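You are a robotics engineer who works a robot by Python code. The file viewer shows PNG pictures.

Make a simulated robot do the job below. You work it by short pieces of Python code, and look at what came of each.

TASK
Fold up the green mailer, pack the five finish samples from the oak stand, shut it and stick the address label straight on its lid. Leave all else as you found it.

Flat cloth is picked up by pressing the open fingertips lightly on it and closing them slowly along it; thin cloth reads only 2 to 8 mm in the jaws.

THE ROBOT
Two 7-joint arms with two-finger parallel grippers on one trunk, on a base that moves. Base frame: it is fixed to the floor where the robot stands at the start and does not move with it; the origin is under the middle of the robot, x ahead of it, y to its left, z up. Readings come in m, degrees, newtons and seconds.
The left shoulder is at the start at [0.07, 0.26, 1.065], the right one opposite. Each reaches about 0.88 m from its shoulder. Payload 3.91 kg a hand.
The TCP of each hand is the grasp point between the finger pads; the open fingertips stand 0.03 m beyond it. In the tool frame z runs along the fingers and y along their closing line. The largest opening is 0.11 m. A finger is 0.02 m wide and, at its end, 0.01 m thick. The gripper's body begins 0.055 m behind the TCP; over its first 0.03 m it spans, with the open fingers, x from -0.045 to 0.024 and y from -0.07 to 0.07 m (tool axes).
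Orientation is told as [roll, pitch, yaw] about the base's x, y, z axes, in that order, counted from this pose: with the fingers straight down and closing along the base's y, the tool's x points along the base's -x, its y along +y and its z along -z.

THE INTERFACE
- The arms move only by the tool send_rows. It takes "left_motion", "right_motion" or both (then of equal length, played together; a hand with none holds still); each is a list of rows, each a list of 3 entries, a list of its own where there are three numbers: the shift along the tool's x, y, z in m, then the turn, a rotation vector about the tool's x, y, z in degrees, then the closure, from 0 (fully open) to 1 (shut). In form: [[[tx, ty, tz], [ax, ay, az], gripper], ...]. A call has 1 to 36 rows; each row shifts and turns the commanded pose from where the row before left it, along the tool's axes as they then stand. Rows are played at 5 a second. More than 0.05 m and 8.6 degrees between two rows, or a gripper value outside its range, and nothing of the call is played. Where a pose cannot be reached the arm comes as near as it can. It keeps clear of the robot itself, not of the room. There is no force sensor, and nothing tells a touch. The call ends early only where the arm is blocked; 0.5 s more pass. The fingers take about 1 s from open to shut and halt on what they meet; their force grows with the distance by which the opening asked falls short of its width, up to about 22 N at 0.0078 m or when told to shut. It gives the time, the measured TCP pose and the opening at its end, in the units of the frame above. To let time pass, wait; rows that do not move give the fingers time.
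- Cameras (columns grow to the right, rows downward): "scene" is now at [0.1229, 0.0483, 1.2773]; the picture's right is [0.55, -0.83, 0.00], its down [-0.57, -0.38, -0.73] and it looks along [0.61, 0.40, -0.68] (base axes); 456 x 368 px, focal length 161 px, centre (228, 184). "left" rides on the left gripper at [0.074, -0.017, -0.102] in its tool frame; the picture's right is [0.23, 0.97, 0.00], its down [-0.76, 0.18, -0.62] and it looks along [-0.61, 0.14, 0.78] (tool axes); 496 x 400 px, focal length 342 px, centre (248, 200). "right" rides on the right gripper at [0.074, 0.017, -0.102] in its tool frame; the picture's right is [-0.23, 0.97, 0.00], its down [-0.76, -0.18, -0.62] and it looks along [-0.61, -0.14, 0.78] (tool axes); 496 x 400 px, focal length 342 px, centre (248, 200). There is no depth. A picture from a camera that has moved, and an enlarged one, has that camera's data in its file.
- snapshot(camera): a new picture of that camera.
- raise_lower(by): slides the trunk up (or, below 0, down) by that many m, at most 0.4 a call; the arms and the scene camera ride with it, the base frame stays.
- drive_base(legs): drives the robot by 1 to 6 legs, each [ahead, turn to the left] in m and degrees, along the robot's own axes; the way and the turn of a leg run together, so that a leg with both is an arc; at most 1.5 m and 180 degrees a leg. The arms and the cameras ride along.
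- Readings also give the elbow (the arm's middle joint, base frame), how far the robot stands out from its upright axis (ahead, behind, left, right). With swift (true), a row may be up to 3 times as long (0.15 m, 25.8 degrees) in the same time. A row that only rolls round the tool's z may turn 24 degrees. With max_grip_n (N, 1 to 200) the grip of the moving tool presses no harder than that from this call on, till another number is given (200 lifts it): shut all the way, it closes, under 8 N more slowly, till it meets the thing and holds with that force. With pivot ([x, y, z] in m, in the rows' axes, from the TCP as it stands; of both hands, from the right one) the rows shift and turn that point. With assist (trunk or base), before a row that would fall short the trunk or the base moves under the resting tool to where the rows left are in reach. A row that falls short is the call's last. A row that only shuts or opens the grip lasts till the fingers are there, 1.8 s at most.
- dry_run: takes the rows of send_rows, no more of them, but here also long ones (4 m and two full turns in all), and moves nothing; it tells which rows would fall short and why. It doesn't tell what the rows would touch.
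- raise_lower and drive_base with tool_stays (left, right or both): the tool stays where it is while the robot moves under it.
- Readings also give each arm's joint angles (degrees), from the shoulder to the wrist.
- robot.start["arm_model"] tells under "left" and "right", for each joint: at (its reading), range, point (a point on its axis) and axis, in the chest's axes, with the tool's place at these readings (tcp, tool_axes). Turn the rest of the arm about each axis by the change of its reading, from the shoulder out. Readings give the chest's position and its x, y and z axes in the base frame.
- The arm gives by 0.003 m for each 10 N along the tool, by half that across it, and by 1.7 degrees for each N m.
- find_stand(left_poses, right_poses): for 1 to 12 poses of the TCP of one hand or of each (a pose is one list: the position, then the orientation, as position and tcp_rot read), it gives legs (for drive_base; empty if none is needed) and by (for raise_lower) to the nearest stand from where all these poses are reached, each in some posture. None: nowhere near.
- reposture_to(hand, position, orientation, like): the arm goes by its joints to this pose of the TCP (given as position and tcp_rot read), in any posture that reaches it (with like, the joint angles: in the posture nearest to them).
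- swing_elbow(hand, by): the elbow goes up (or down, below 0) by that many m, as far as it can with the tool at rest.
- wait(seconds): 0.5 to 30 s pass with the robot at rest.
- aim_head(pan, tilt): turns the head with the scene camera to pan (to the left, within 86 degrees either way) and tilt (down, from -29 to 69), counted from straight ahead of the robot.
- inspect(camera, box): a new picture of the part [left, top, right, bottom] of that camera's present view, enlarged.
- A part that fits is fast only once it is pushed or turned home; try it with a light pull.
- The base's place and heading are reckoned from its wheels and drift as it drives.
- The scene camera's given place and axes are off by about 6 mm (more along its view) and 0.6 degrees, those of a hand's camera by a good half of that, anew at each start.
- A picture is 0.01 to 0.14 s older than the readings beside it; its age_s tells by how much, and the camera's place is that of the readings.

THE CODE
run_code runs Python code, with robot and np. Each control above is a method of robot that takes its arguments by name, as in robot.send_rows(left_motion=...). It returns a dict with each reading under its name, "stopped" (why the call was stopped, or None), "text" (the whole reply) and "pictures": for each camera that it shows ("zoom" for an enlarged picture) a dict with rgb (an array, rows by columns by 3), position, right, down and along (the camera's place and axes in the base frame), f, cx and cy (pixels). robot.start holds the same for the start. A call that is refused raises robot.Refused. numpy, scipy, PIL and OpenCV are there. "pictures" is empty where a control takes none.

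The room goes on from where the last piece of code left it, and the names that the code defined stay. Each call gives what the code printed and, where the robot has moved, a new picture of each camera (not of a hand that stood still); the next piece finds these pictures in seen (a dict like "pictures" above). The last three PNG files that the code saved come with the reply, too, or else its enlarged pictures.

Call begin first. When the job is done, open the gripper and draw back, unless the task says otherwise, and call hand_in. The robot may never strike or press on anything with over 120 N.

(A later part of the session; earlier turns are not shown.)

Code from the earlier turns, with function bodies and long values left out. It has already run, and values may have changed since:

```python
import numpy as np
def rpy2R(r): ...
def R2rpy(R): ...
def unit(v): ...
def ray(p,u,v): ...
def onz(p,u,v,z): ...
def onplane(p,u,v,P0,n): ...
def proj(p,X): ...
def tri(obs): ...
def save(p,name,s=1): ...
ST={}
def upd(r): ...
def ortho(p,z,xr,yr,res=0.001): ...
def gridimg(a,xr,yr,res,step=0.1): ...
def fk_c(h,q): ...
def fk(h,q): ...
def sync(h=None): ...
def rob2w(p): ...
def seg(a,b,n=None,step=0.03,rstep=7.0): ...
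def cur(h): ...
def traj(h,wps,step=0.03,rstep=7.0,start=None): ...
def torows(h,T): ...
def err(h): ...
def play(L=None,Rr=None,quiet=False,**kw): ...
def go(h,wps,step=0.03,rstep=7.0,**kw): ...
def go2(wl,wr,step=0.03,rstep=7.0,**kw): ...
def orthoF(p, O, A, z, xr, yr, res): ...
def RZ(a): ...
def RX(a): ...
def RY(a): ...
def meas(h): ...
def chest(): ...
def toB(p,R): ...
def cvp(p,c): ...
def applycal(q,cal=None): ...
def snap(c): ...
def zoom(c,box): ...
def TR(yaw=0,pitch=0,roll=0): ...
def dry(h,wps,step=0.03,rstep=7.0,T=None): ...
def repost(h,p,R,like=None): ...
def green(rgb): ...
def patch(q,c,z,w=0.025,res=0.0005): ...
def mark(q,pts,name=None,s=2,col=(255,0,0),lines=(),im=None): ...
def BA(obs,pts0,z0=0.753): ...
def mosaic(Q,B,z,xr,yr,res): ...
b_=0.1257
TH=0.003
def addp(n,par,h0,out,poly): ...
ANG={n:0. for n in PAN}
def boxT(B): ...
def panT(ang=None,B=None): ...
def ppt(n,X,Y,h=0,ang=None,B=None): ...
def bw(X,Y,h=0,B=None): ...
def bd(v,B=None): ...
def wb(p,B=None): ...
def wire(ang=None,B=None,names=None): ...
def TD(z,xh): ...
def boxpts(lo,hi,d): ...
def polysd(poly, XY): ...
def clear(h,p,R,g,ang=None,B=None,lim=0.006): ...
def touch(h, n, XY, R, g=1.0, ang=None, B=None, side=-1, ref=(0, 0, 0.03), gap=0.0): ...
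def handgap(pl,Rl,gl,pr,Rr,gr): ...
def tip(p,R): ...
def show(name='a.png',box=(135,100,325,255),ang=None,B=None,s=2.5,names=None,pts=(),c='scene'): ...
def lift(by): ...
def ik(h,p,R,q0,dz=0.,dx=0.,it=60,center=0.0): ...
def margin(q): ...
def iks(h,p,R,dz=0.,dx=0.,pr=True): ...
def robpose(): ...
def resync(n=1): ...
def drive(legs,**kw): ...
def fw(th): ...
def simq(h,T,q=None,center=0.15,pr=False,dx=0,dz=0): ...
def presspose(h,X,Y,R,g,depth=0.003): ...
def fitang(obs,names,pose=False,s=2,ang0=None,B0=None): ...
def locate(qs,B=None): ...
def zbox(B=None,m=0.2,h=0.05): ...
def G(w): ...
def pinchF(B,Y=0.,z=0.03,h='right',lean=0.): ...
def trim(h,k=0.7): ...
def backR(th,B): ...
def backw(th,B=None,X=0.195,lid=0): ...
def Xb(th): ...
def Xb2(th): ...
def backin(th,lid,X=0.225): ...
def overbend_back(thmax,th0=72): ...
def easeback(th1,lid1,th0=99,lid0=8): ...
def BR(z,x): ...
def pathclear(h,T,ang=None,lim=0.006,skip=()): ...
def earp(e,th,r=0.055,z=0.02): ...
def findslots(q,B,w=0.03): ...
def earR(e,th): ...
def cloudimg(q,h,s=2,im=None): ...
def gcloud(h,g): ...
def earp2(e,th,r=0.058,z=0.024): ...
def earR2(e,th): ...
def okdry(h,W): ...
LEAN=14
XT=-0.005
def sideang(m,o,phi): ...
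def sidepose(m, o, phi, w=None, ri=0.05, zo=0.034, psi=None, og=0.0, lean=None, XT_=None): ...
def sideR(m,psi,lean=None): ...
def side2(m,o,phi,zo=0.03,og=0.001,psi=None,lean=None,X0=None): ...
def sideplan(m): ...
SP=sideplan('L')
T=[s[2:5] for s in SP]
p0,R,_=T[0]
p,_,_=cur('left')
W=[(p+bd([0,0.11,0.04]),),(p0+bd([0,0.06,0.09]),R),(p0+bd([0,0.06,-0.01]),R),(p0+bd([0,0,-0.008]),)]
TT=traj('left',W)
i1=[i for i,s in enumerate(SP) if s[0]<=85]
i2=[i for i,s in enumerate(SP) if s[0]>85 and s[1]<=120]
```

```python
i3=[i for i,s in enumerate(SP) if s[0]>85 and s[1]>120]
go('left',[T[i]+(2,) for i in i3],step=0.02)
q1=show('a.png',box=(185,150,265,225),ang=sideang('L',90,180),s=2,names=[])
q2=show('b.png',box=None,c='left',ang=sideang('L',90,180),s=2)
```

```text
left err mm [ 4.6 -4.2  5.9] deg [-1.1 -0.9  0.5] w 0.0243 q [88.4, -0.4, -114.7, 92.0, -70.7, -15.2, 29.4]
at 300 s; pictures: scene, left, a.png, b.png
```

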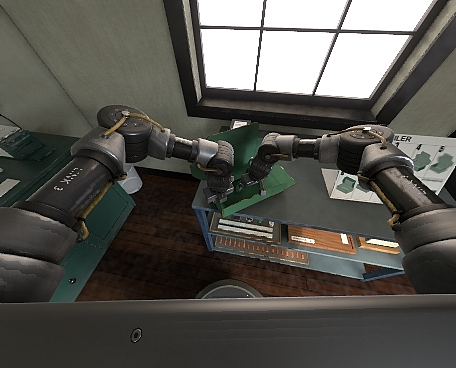

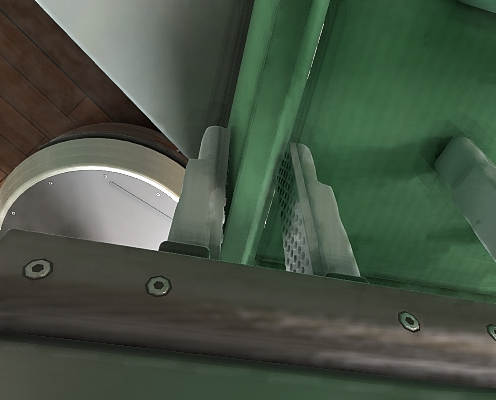

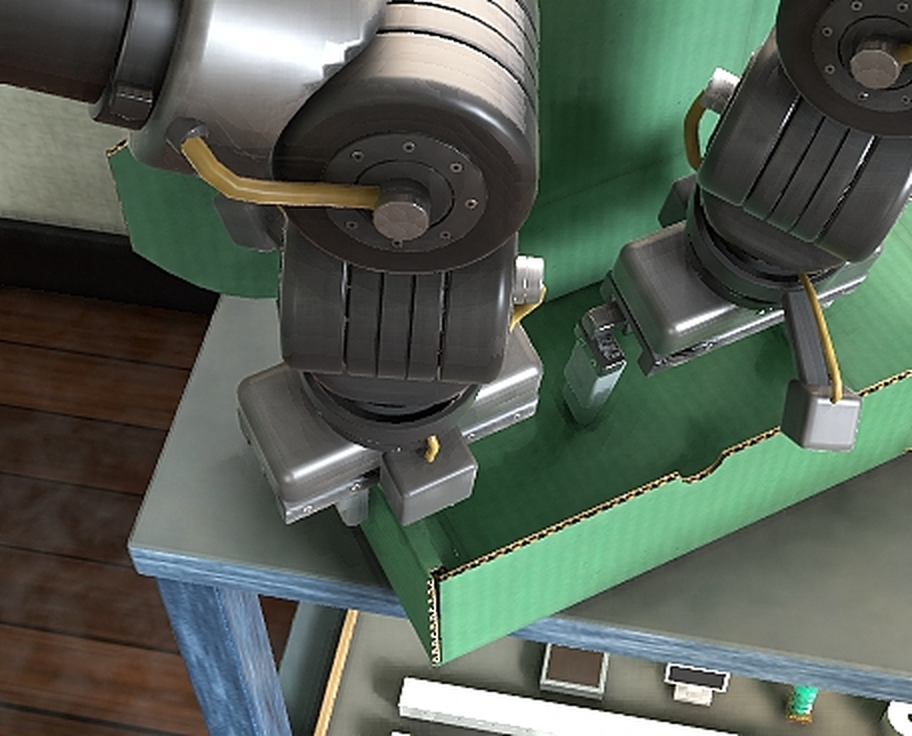

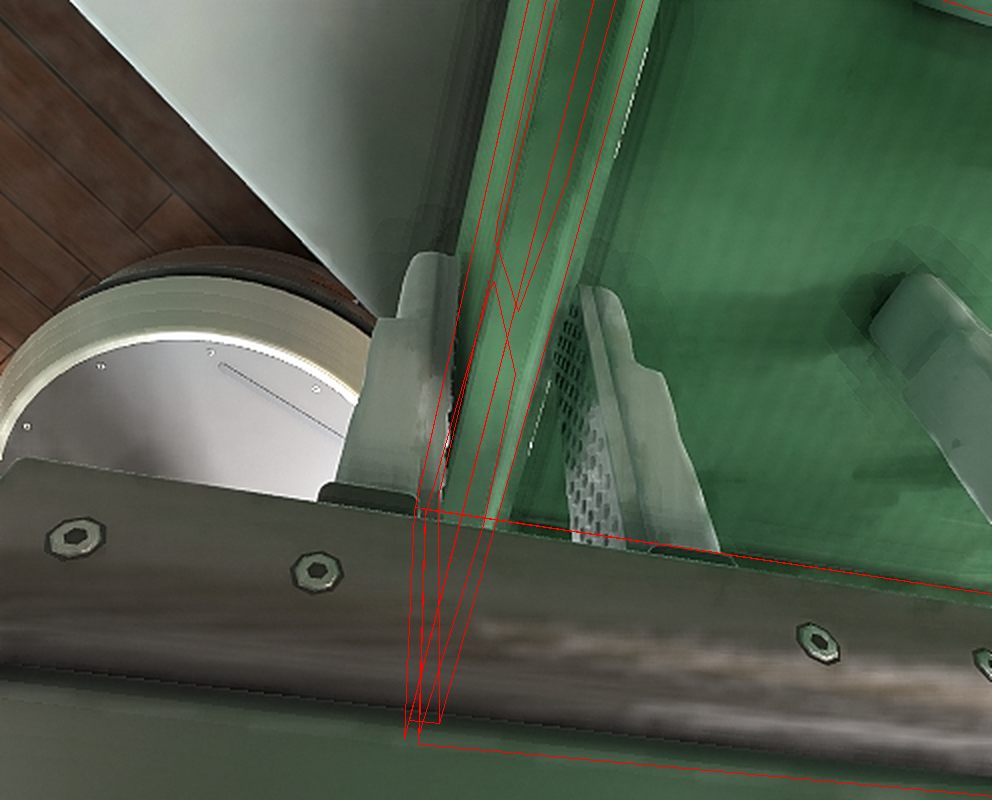

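```python
p,R,g=cur('left')
for k,d in enumerate([(0,-0.003,0.004),(0,-0.004,0.007),(0,-0.004,0.010)]):
    go('left',[(p+bd(d),R,1.0,2)]); print('tip',wb(meas('left')[0]+R[:,2]*0.03),'right',err('right')[0])
q2=show('b.png',box=(180,20,380,200),c='left',ang=sideang('L',90,180),s=2,names=[])
```

```text
left err mm [ 2.3 -1.8  2. ] deg [-1.  -0.8  0.4] w 0.0239 q [88.5, -0.6, -114.7, 91.9, -71.0, -14.9, 29.4]
tip [-0.0045  0.1174  0.031 ] right [0.0011 0.002  0.0078]
left err mm [2.2 0.2 0.1] deg [-0.9 -0.6  0.3] w 0.0236 q [88.7, -0.6, -114.7, 91.8, -71.2, -14.6, 29.0]
tip [-0.0033  0.1179  0.0321] right [0.0006 0.0018 0.0071]
left err mm [0.6 0.6 0.7] deg [-0.6 -0.2  0.4] w 0.0207 q [89.1, -0.6, -114.2, 92.1, -72.0, -13.9, 29.4]
tip [-0.0041  0.1192  0.0357] right [0.0008 0.0017 0.0088]
at 303 s; pictures: scene, left, b.png
```

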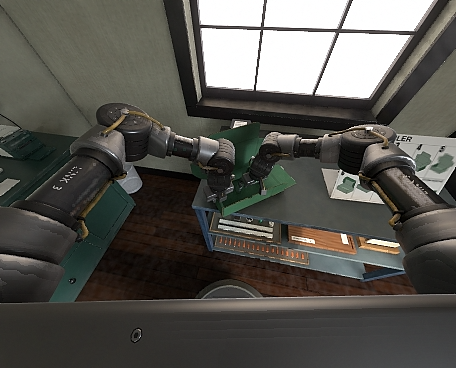

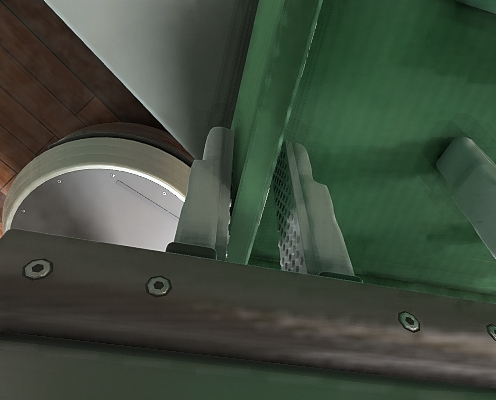

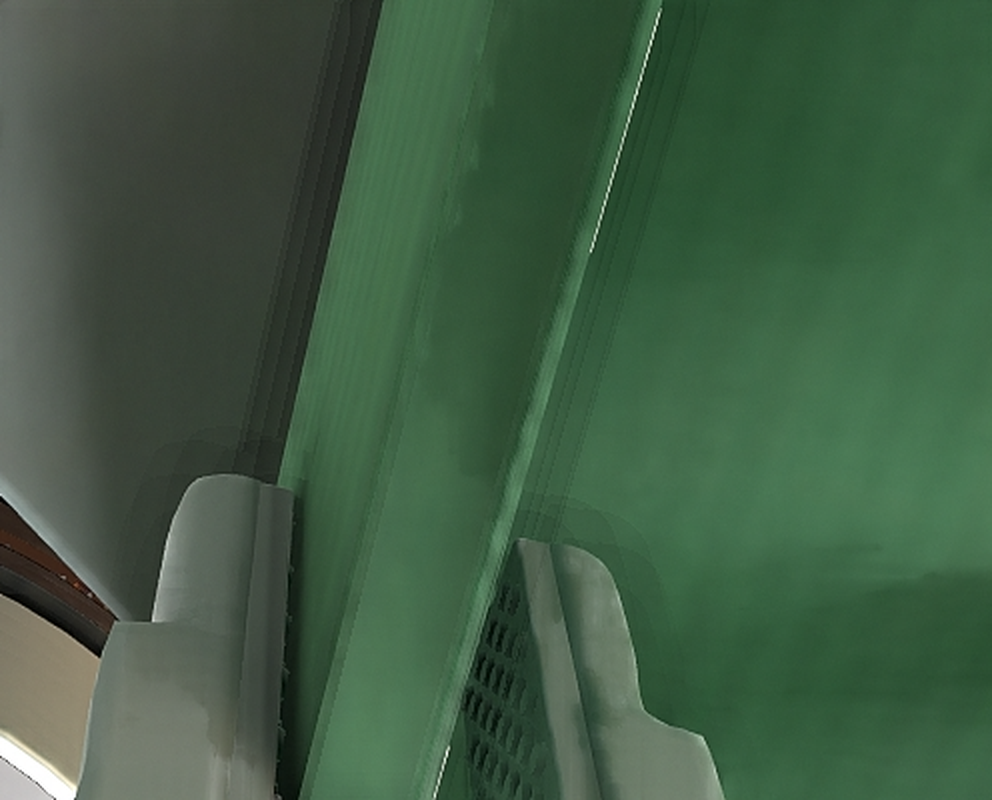

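```python
for k,d in enumerate([(0,-0.002,0.012),(0,-0.001,0.014),(0,0.0,0.016)]):
    go('left',[(p+bd(d),R,1.0,2)]); print('tip',wb(meas('left')[0]+R[:,2]*0.03),'right',err('right')[0])
    if ST['left_gripper_width']<0.012: break
q2=show('b.png',box=(180,20,380,200),c='left',ang=sideang('L',90,180),s=2,names=[])
q1=show('a.png',box=(185,150,265,225),ang=sideang('L',90,180),s=2)
```

```text
left err mm [1.2 0.8 0.3] deg [-0.8 -0.2  0.5] w 0.0188 q [91.5, -1.3, -117.3, 93.5, -69.1, -12.0, 31.3]
tip [-0.0036  0.1209  0.0373] right [0.0005 0.0019 0.0089]
left err mm [0.6 1.2 0.1] deg [-0.4 -0.1  0.3] w 0.014 q [91.8, -1.2, -117.2, 94.1, -69.5, -12.1, 31.5]
tip [-0.0037  0.1227  0.0391] right [0.0003 0.0026 0.0087]
left err mm [-1.2  1.8 -1.5] deg [-0.4 -0.1  0.2] w 0.013 q [91.9, -1.1, -117.2, 94.3, -69.6, -12.1, 31.5]
tip [-0.0046  0.1253  0.0395] right [0.0003 0.0026 0.0089]
at 306 s; pictures: scene, left, b.png, a.png
```

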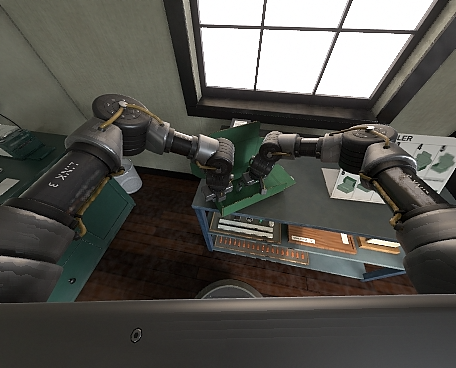

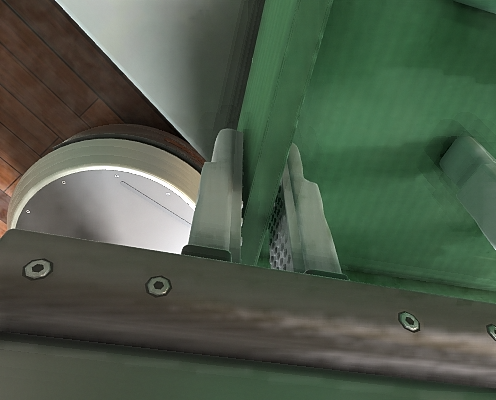

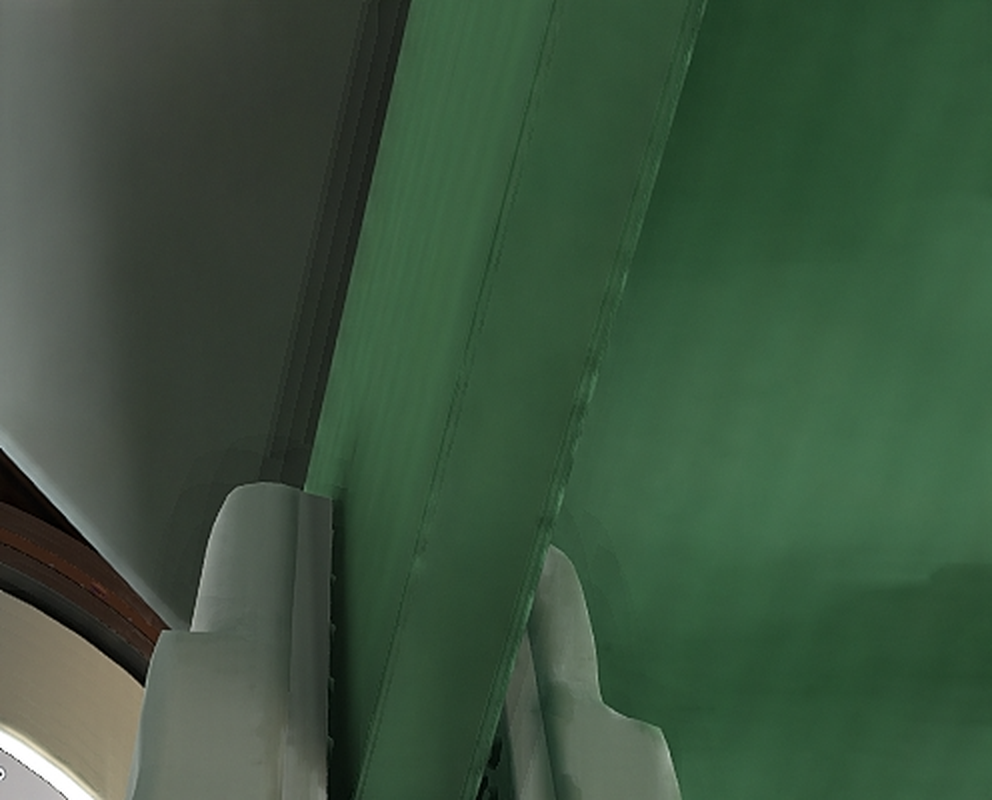

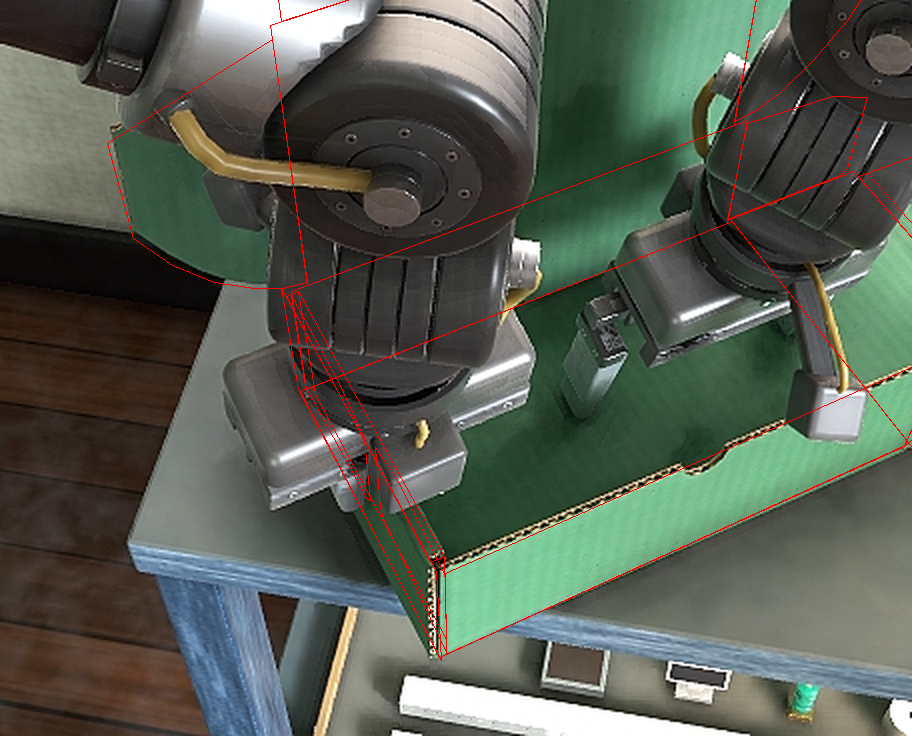

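```python
go('left',[(p+bd((0,0,0.011)),R,1.0,2)])
go('left',[(None,None,G(0.03),4)])
R2=sideR('L',90,8)
def foot(z,Y=0.121,X=-0.015): return tip(bw(X,Y,z),R2)
print(clear('left',foot(0.011),R2,G(0.03),sideang('L',90,176),lim=0.01))
go('left',[(foot(0.035,0.117),R2)]); 
q2=show('a.png',box=(180,20,380,200),c='left',ang=sideang('L',90,180),s=2,names=[])
go('left',[(foot(0.011,0.117),R2,None,4)])
go('left',[(foot(0.012,0.1205),R2,1.0,6)])
for z in(0.014,0.016):
    if ST['left_gripper_width']<0.0098: break
    go('left',[(foot(z,0.122),R2,1.0,3)]); print('right',err('right')[0])
q2=show('b.png',box=(180,20,380,200),c='left',ang=sideang('L',90,180),s=2,names=[])
```

```text
left err mm [-0.7  0.   1.7] deg [-0.4 -0.2  0.2] w 0.0128 q [91.5, -1.2, -117.4, 94.0, -69.4, -12.4, 31.4]
left err mm [-1.5  0.7  0.3] deg [-0.3  0.3  0.2] w 0.0303 q [91.4, -1.4, -117.3, 93.5, -69.6, -11.8, 31.0]
{'base': (8.1, 'f+'), 'oL': (8.6, 'f-'), 'tL': (8.7, 'f-'), 'iL': (7.1, 'f+')}
left err mm [0.5 1.3 1. ] deg [0.  0.4 0.2] w 0.0303 q [90.8, -0.4, -115.5, 90.5, -68.1, -6.1, 26.7]
left err mm [0.2 0.6 0.7] deg [0.  0.4 0.2] w 0.0303 q [90.0, -1.2, -118.1, 89.3, -65.5, -6.4, 26.5]
left err mm [-0.2  2.3  0.2] deg [-0.3  0.   0.1] w 0.0147 q [90.0, -0.4, -118.0, 90.7, -65.4, -7.2, 27.0]
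left err mm [-2.5  2.  -0.8] deg [0.  0.3 0.2] w 0.0086 q [90.2, -0.3, -117.9, 91.2, -65.9, -7.1, 27.4]
right [0.0001 0.0018 0.0079]
at 315 s; pictures: scene, left, a.png, b.png
```

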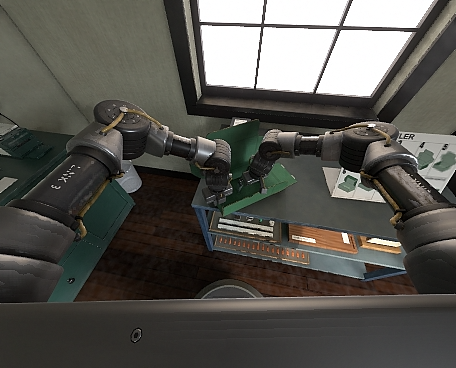

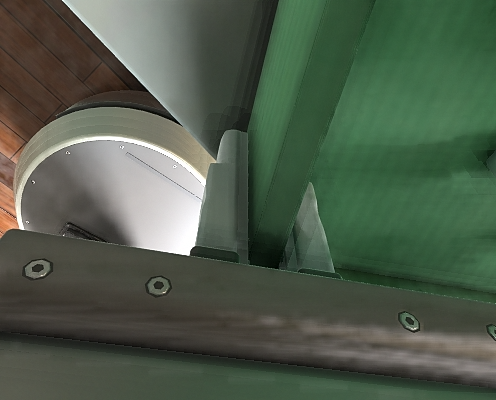

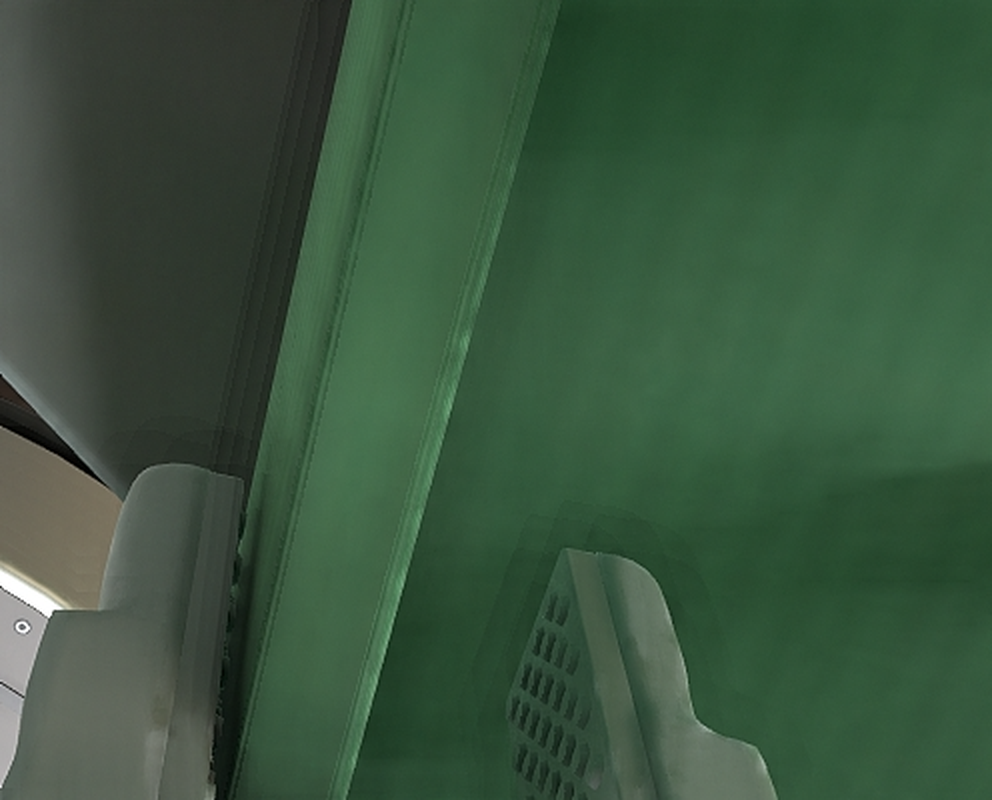

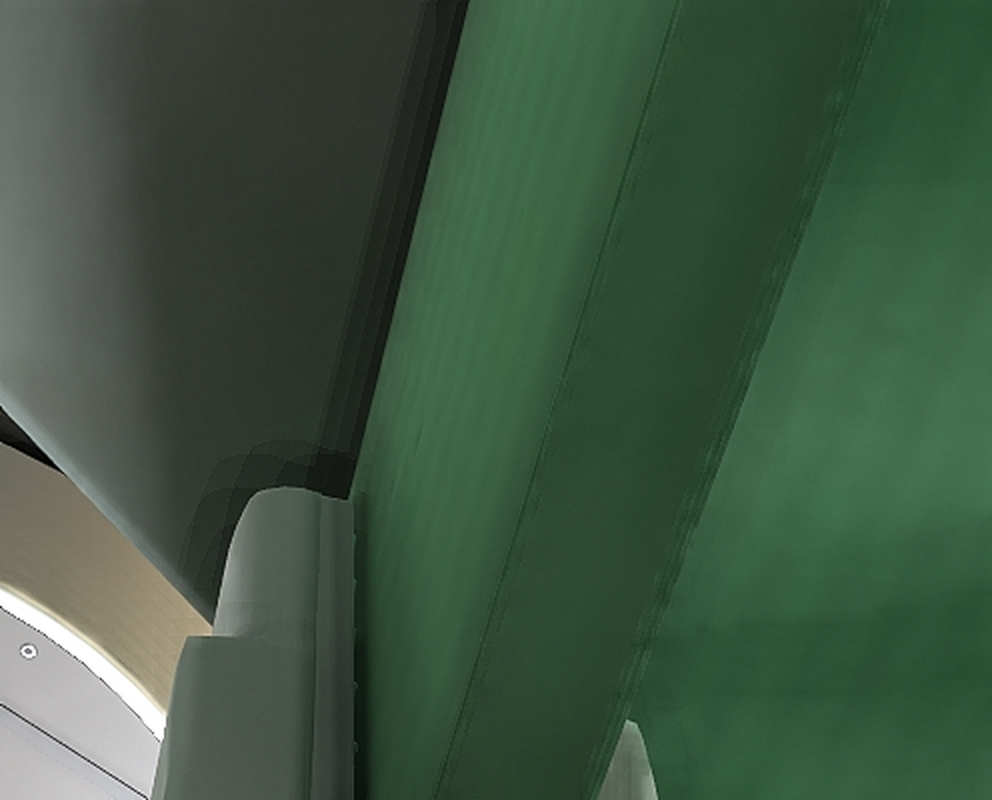

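```python
go('left',[(foot(0.008,0.1235),R2,1.0,4)])
go('left',[(None,None,G(0.04),5)])
go('left',[(foot(0.11,0.1235),R2)],step=0.02)
Rl=BR([0.15,0.1,-1],[0,-1,0])
W=[(tip(bw(-0.02,0.15,0.15),R2),R2),(tip(bw(-0.03,0.2,0.15),R2),R2)]
go('left',W); print(trim('left'))
q1=show('a.png',box=(185,150,265,225),ang=sideang('L',90,180),s=2,names=[])
q2=show('b.png',box=None,c='left',ang=sideang('L',90,180),s=2)
```

```text
left err mm [-1.9  0.4  4.1] deg [-0.1  0.2  0.2] w 0.0086 q [90.0, -0.2, -118.0, 90.9, -65.8, -7.2, 27.1]
left err mm [0.1 0.2 1.3] deg [-0.2  0.2  0.2] w 0.0405 q [89.7, -0.2, -118.1, 90.8, -65.5, -7.5, 26.9]
left err mm [ 0.1 -0.1  0.6] deg [-0.1  0.3  0.2] w 0.0405 q [102.4, 1.2, -114.5, 99.1, -68.5, 2.2, 32.6]
left err mm [ 2.5  1.3 -0.7] deg [-0.2  0.1  0.2] w 0.0405 q [107.9, 11.1, -112.1, 118.1, -70.6, 1.2, 40.5]
[3.  0.7 0.2]
at 321 s; pictures: scene, left, a.png, b.png
```

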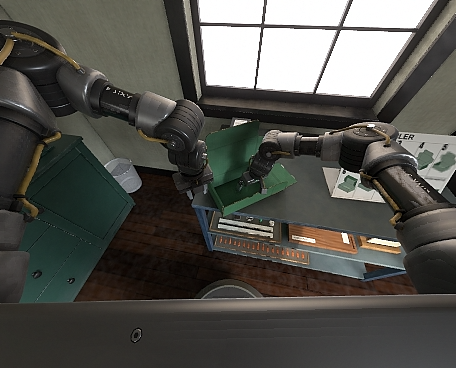

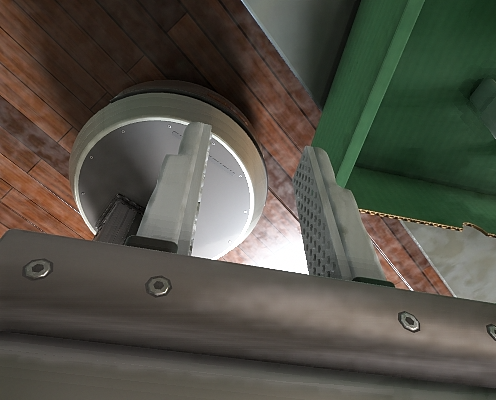

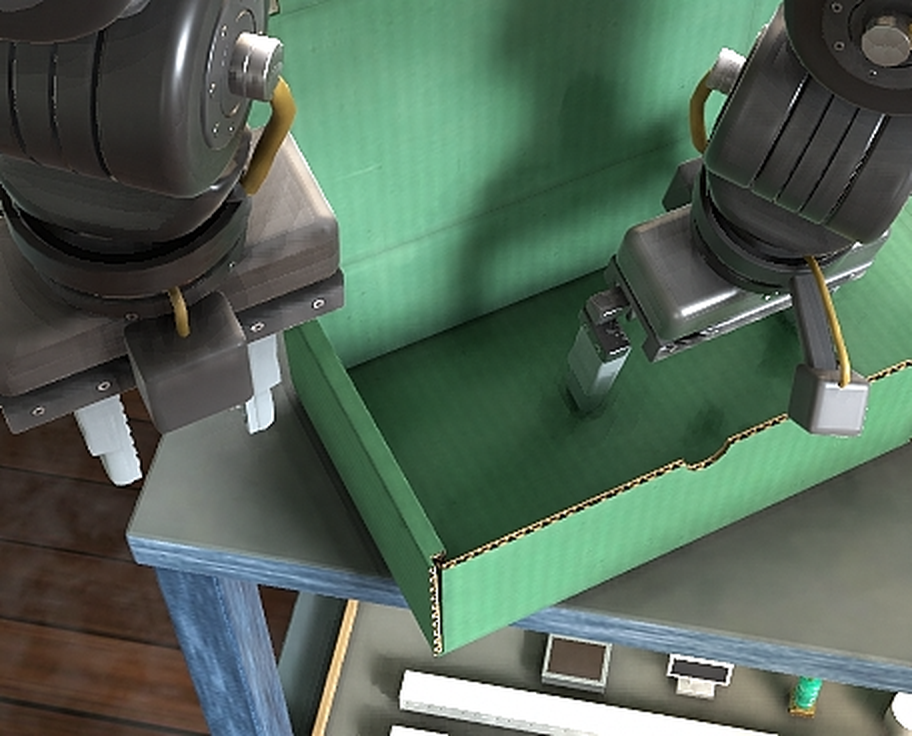

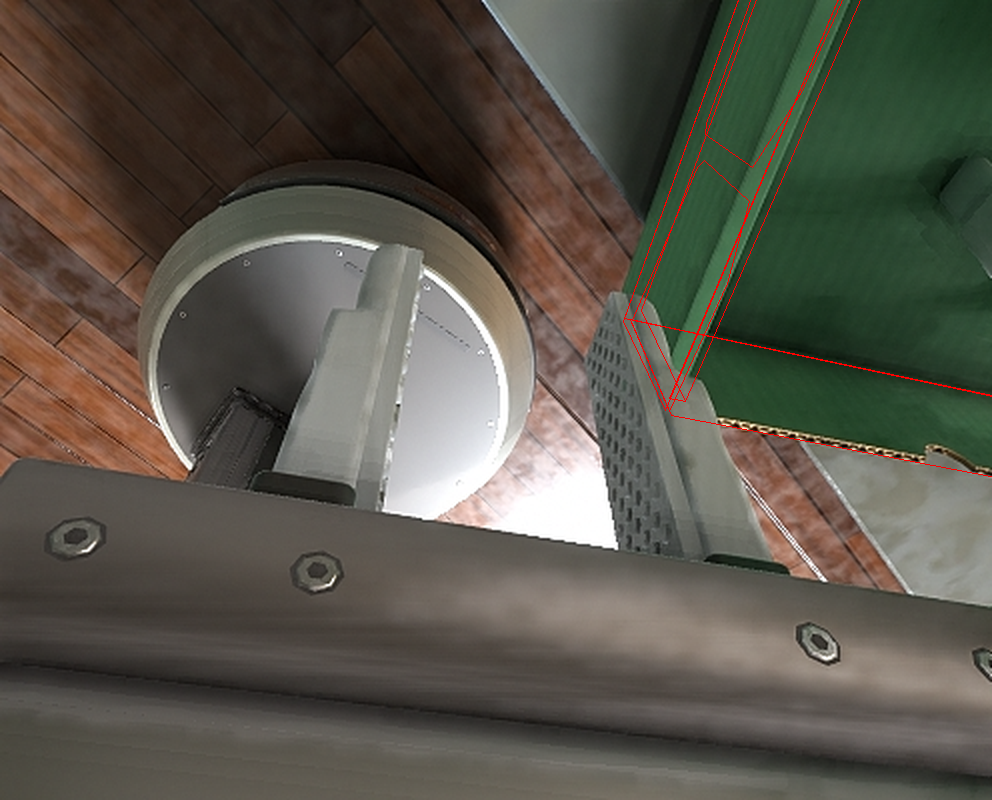

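```python
ANG.update(sideang('L',90,180)); ANG.update(eFL=90,eBL=90,F=88.5,B=90.5,lid=0)
p,R,g=cur('right'); pl,Rl,gl=cur('left')
Rp=BR([0,0,-1],[0,-1,0])
W=[(p+[0,0,0.02],),(p+bd([-0.04,0,0.11]),),(tip(bw(-0.09,-0.02,0.125),Rp),Rp,G(0.03))]
print(pathclear('right',traj('right',W),lim=0.015))
go2([(pl+[-0.03,0.14,0.05],)],W); print(trim('right'))
q=zoom('scene',zbox(m=0.3,h=0.1)); qr=snap('right'); BX=locate([q,qr]); mark(q,[],'a.png',2,lines=wire()); mark(qr,[],'b.png',2,lines=wire())
```

```text
{'base': (13.0, 'f+', 0), 'oR': (14.1, 'f-', 0)}
left err mm [-2.4  0.4  0.4] deg [0.  0.4 0.1] w 0.0405 q [119.6, 32.9, -119.3, 125.2, -69.3, 6.2, 24.0]
right err mm [-0.2  0.7  1.2] deg [0.1 0.1 0.1] w 0.0296 q [102.2, 15.7, -110.6, 104.2, -70.4, 7.3, 62.0]
[0.5 0.7 1.3]
slots found 0
at 326 s; pictures: scene, right, left, a.png, b.png
```

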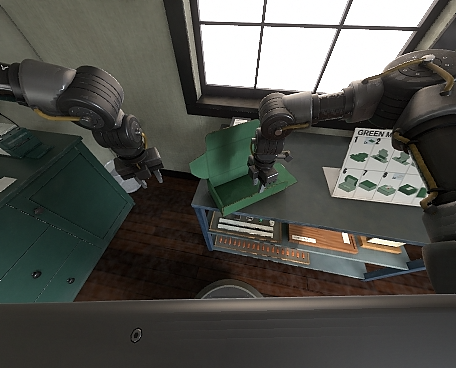

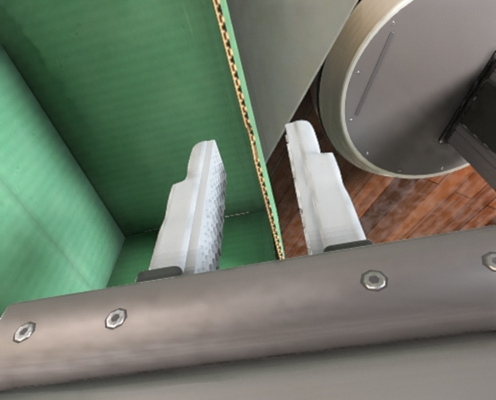

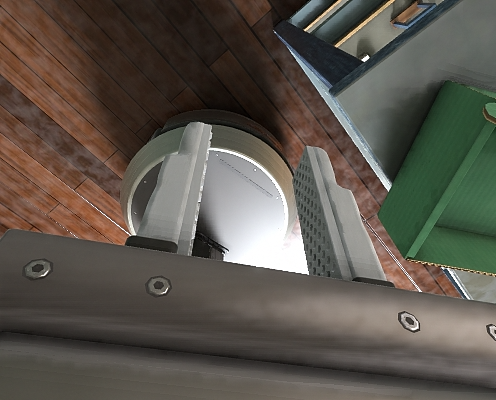

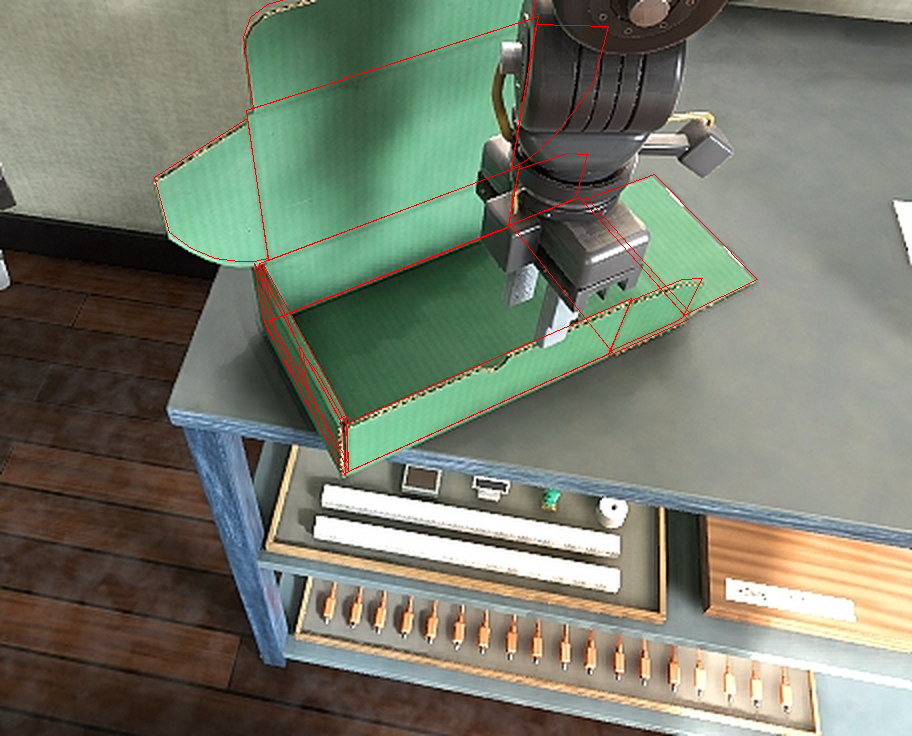

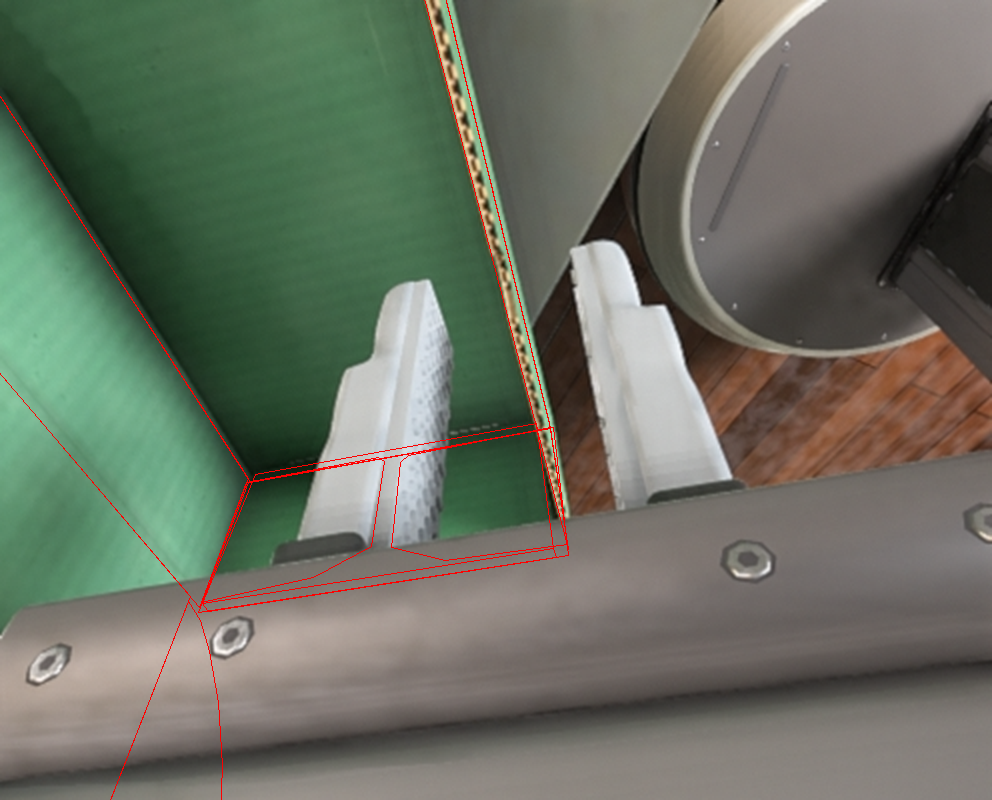

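```python
z=zoom('right',[110,185,290,260]); save(z,'b.png',2)
Bt=np.array([0.505,-0.04,-35.])
p,R=pinchF(BX,-0.0)
path=[pinchF(BX+(Bt-BX)*k,0.0) for k in np.linspace(0,1,25)]
if okdry('right',[(p+[0,0,0.07],R),(p,R)]+path):
    go('right',[(p+[0,0,0.07],R,G(0.03)),(p,R)],step=0.015)
    go('right',[(None,None,1.0)])
    go('right',[(pp+[0,0,0.002],RR) for pp,RR in path])
    go('right',[(path[-1][0],)])
    go('right',[(None,None,G(0.03),3),(path[-1][0]+[0,0,0.09],)])
    BX=Bt.copy()
    q=zoom('scene',zbox(m=0.3,h=0.1)); mark(q,[],'a.png',2,lines=wire())
```

```text
right dry: every row is in reach
right err mm [ 0.6 -0.5 -0.2] deg [0.1 0.1 0.1] w 0.0296 q [92.2, 10.7, -115.8, 96.3, -64.5, -0.4, 59.3]
right err mm [ 0.4 -0.4 -0.2] deg [0.1 0.1 0.1] w 0.0028 q [92.2, 10.7, -115.8, 96.3, -64.5, -0.4, 59.3]
right err mm [-1.2 -0.  -0.6] deg [0.2 0.1 0.2] w 0.0029 q [88.7, 17.2, -110.2, 99.1, -69.7, -4.5, 133.4]
right err mm [-0.4 -0.2 -0.9] deg [-0.1 -0.2  0.2] w 0.0029 q [88.4, 17.0, -110.4, 98.8, -69.6, -4.8, 133.3]
right err mm [-1.2 -0.3  0.1] deg [-0.1 -0.2  0.2] w 0.0303 q [102.1, 17.4, -111.8, 106.2, -69.5, 6.0, 139.8]
at 338 s; pictures: scene, right, b.png, a.png
```

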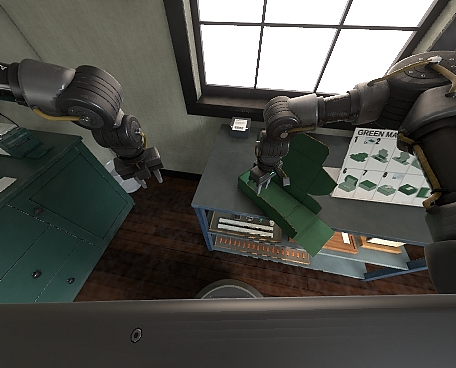

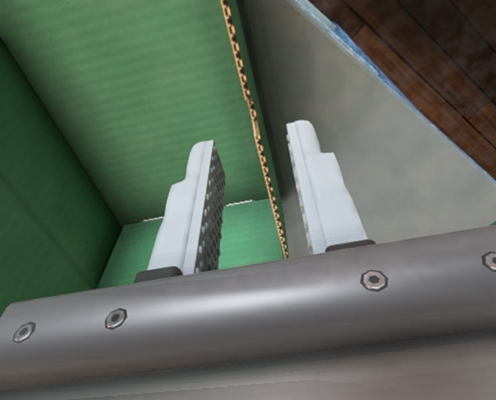

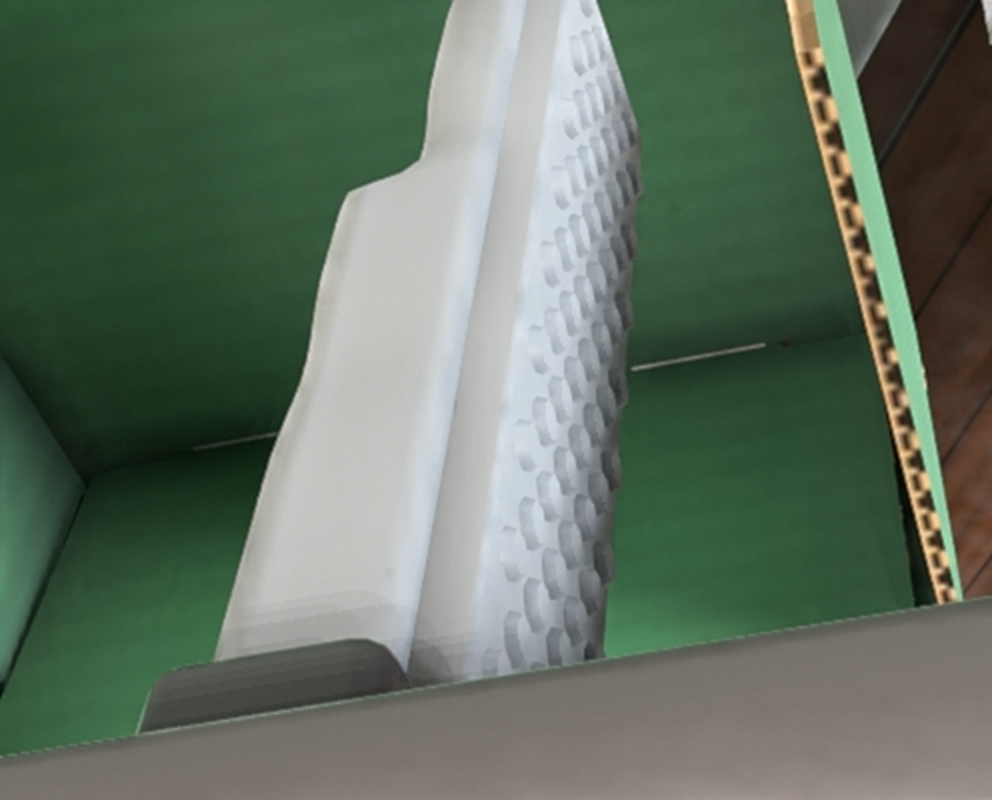

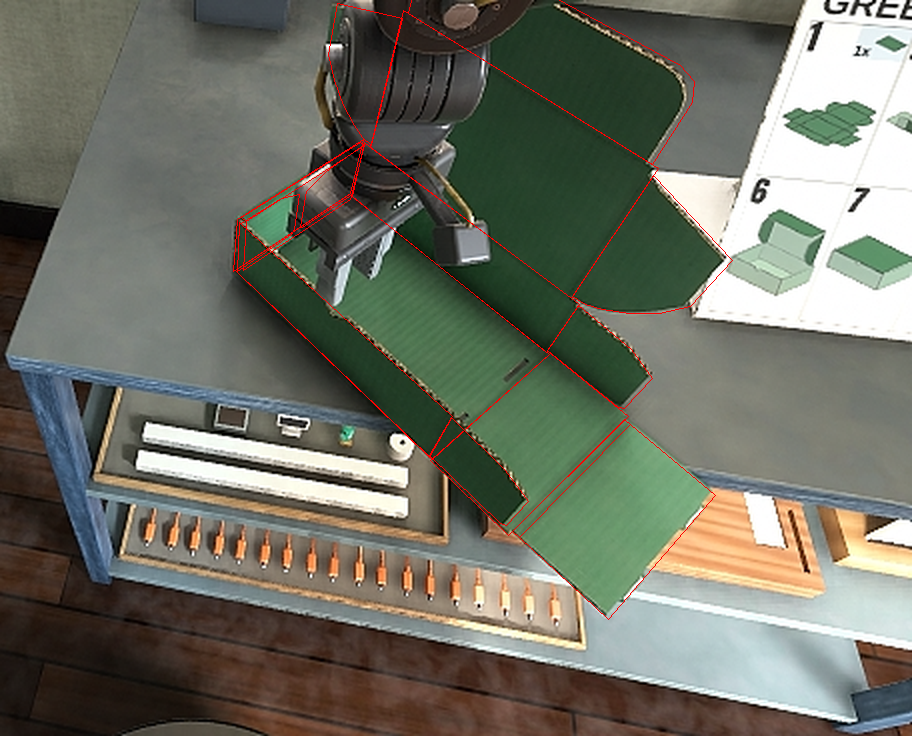

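```python
go('right',[([0.38,-0.05,1.0],),([0.36,-0.2,1.03],TD([0.1,0.2,-1],[1,0,0]) if False else TD([0,0.15,-1],[0.3,-1,0]),1.0)])
drive([[0,-27]])
upd(robot.aim_head(pan=0,tilt=52))
q=zoom('scene',zbox(m=0.3,h=0.1)); mark(q,[],'a.png',2,lines=wire()); print(findslots(q,BX))
RHl=BR([0.27,0,-0.96],[-1,0,0])
ph=presspose('left',0.01,0.02,RHl,0.0,0.0)
W=[(ph+bd([-0.07,0.04,0.13]),RHl,0.0),(ph+bd([-0.03,0,0.11]),),(ph+bd([-0.003,0,0.015]),)]
T=traj('left',W);print(pathclear('left',T,lim=0.015),simq('left',T)); dry('left',W)
```

```text
right err mm [-1.  -1.5 -0.4] deg [ 0.1 -0.2  0. ] w 0.0 q [146.2, 47.6, -145.2, 144.0, -49.3, 12.3, 85.1]
robot (array([-0.069, -0.017,  0.   ]), np.float64(-10.099999999999994)) None
[((0.0426, -0.1195), array([ 0.473 , -0.1609,  0.7615]))]
{'base': (15.0, 'f+', 24)} (15, np.float64(0.0), array([  84.,   16., -107.,   88.,  -60.,  -16.,  135.]))
left dry: every row is in reach
at 344 s; pictures: scene, right, left, a.png
```

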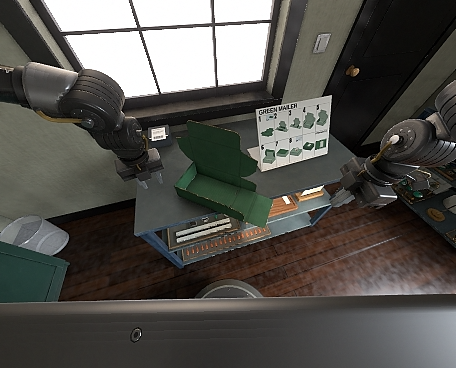

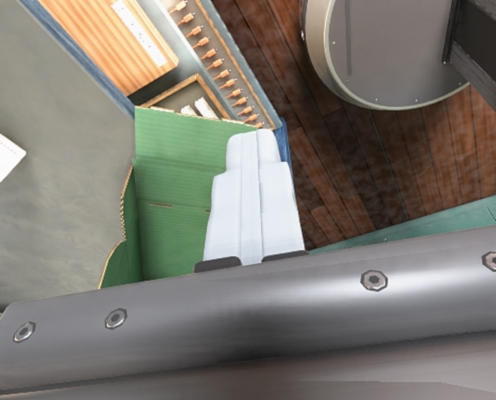

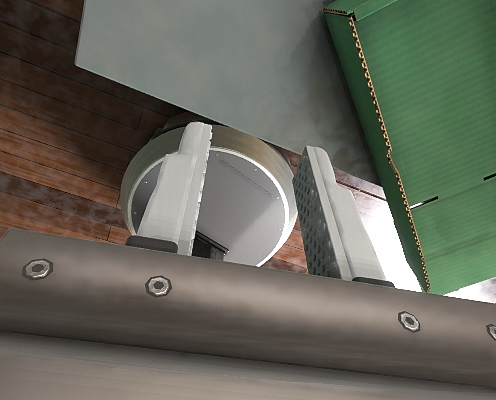

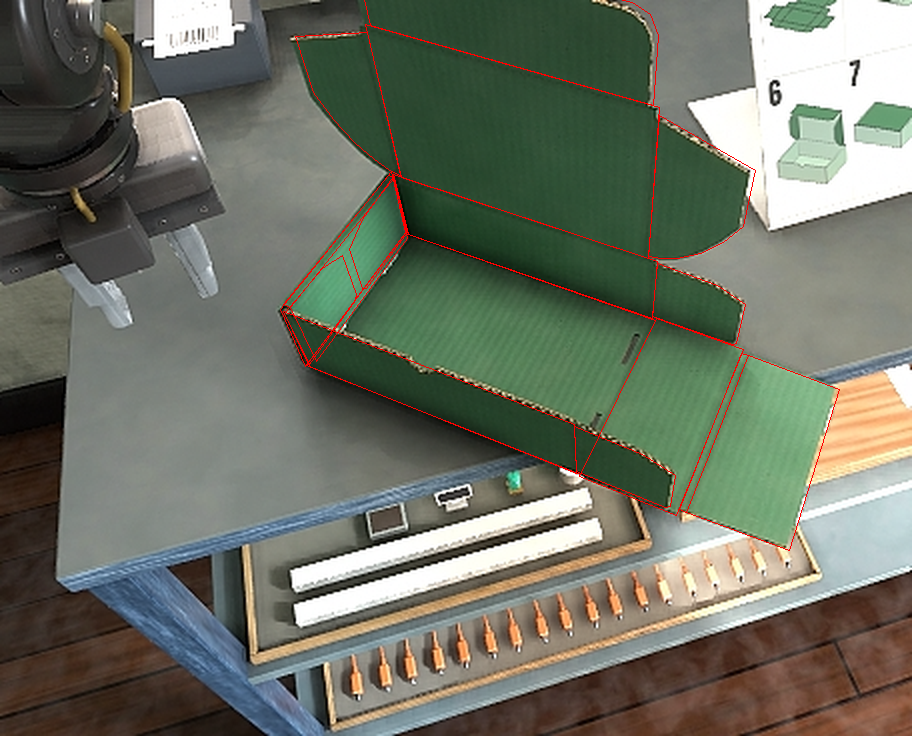

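```python
BX=BX+[0.001,0.001,0]; ANG.update(lid=1.5)
go('left',W); print(trim('left'))
ph=presspose('left',0.01,0.02,RHl,0.0,0.0)
go('left',[(ph+[0,0,0.004],),(ph+[0,0,-0.008],None,None,4)])
ths=list(np.linspace(0,143,30))
T=[earp2('eBR',th)+(1.,) for th in ths]
print(pathclear('right',T,[{'eBR':th} for th in ths],lim=0.015,skip=['eBR']),handgap(*cur('left'),*T[-1]))
p0,R,_=T[0]
W=[(p0+bd([-0.03,-0.13,0.09]),R,1.0),(p0+bd([0.015,-0.06,0.03]),),(p0+bd([0.012,0,0]),)]
TT=traj('right',W)
print(pathclear('right',TT,lim=0.015),simq('right',TT+T)); dry('right',W+T)
# distance to the card
def carddist(h,T):
    dm=9
    for p,R,g in T:
        X=gcloud(h,g)[0][::5]@R.T+p
        d=np.linalg.norm(np.maximum(np.maximum(np.array([0.585,-0.80,0.76])-X,X-np.array([0.82,-0.295,1.05])),0),axis=1).min(); dm=min(dm,d)
    return dm
print(carddist('right',TT+T))
```

```text
left err mm [ 0.7 -0.2 -0.7] deg [ 0.   0.2 -0. ] w 0.1101 q [88.3, 14.1, -115.5, 87.8, -53.6, -12.3, 137.9]
[ 1.6 -0.6 -0.7]
left err mm [0.1 0.9 7.7] deg [-0.  -0.2 -0.1] w 0.1098 q [86.5, 13.8, -115.8, 85.9, -52.3, -13.1, 136.3]
{'oR': (12.6, 'f-', 16), 'base': (12.6, 'f-', 21), 'eFR': (14.9, 'body', 21), 'wR': (8.2, 'body', 29), 'lid': (14.9, 'body', 29)} (30, 'f-', 'f-')
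{'eBR': (12.0, 'f-', 29)} (0, np.float64(0.0065), array([  63.,   25.,  -92.,  102.,  -31.,  -43., -114.]))
right dry: right hand would fall short: row 1, 2, 3, 4, 5, 6 (row 1: joint 3, 4 at its end (1 is at the shoulder); short by 0.005 m and 3.0 degrees; another posture of the arm reaches the last pose; with assist the robot looks for a place from which the rows are in reach)
0.060818719640115426
at 351 s; pictures: scene, left
```

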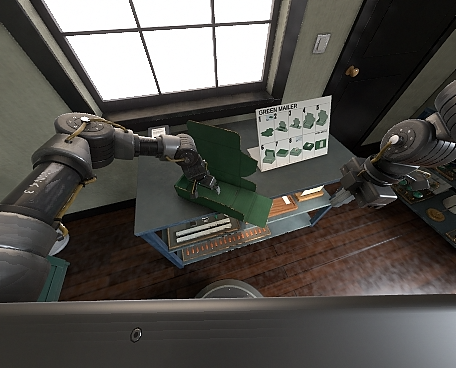

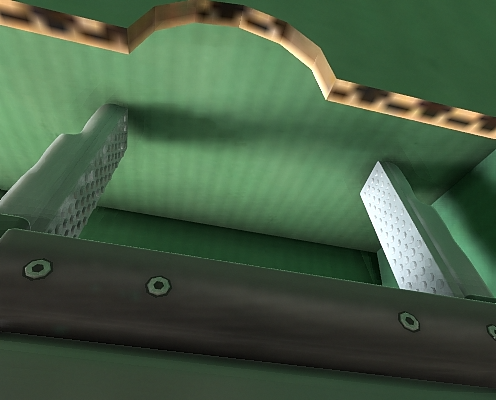

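```python
W=[([0.30,-0.47,0.98],None,1.0)]+W
TT=traj('right',W); print(carddist('right',TT),simq('right',TT+T))
if okdry('right',W+T):
    go('right',W[:3]); print(trim('right'))
    go('right',W[3:]); go('right',T)
    q1=show('a.png',box=zbox(m=0.25,h=0.1),ang={'eBR':141},s=2)
    go('right',[earp2('eBR',th) for th in range(135,64,-10)]+[(earp2('eBR',65)[0]+bd([0,-0.03,0.01]),)])
    q2=show('b.png',box=zbox(m=0.25,h=0.1),ang={'eBR':92},s=2)
```

```text
0.060818719640115426 (4, np.float64(0.0), array([  63.,   25.,  -92.,  102.,  -31.,  -43., -114.]))
right dry: every row is in reach
right err mm [ 1.5  0.8 -0.6] deg [ 0.2 -0.1 -0.1] w 0.0 q [79.4, 45.5, -117.4, 87.4, -10.1, 25.2, -109.2]
[ 1.   0.1 -0.7]
right err mm [-0.7  0.2  1.6] deg [ 0.1  0.  -0.1] w 0.0 q [75.1, 36.7, -115.3, 80.2, -8.9, 23.3, -107.7]
right err mm [ 0.4 -0.2 -0.6] deg [-0.   0.1  0.1] w 0.0 q [76.6, 20.8, -114.6, 101.3, -19.5, -39.6, -102.3]
right err mm [-0.4 -0.4  0.8] deg [-0.3  0.2 -0.1] w 0.0 q [77.1, 39.8, -119.2, 112.7, -7.5, -28.4, -117.1]
at 369 s; pictures: scene, right, a.png, b.png
```

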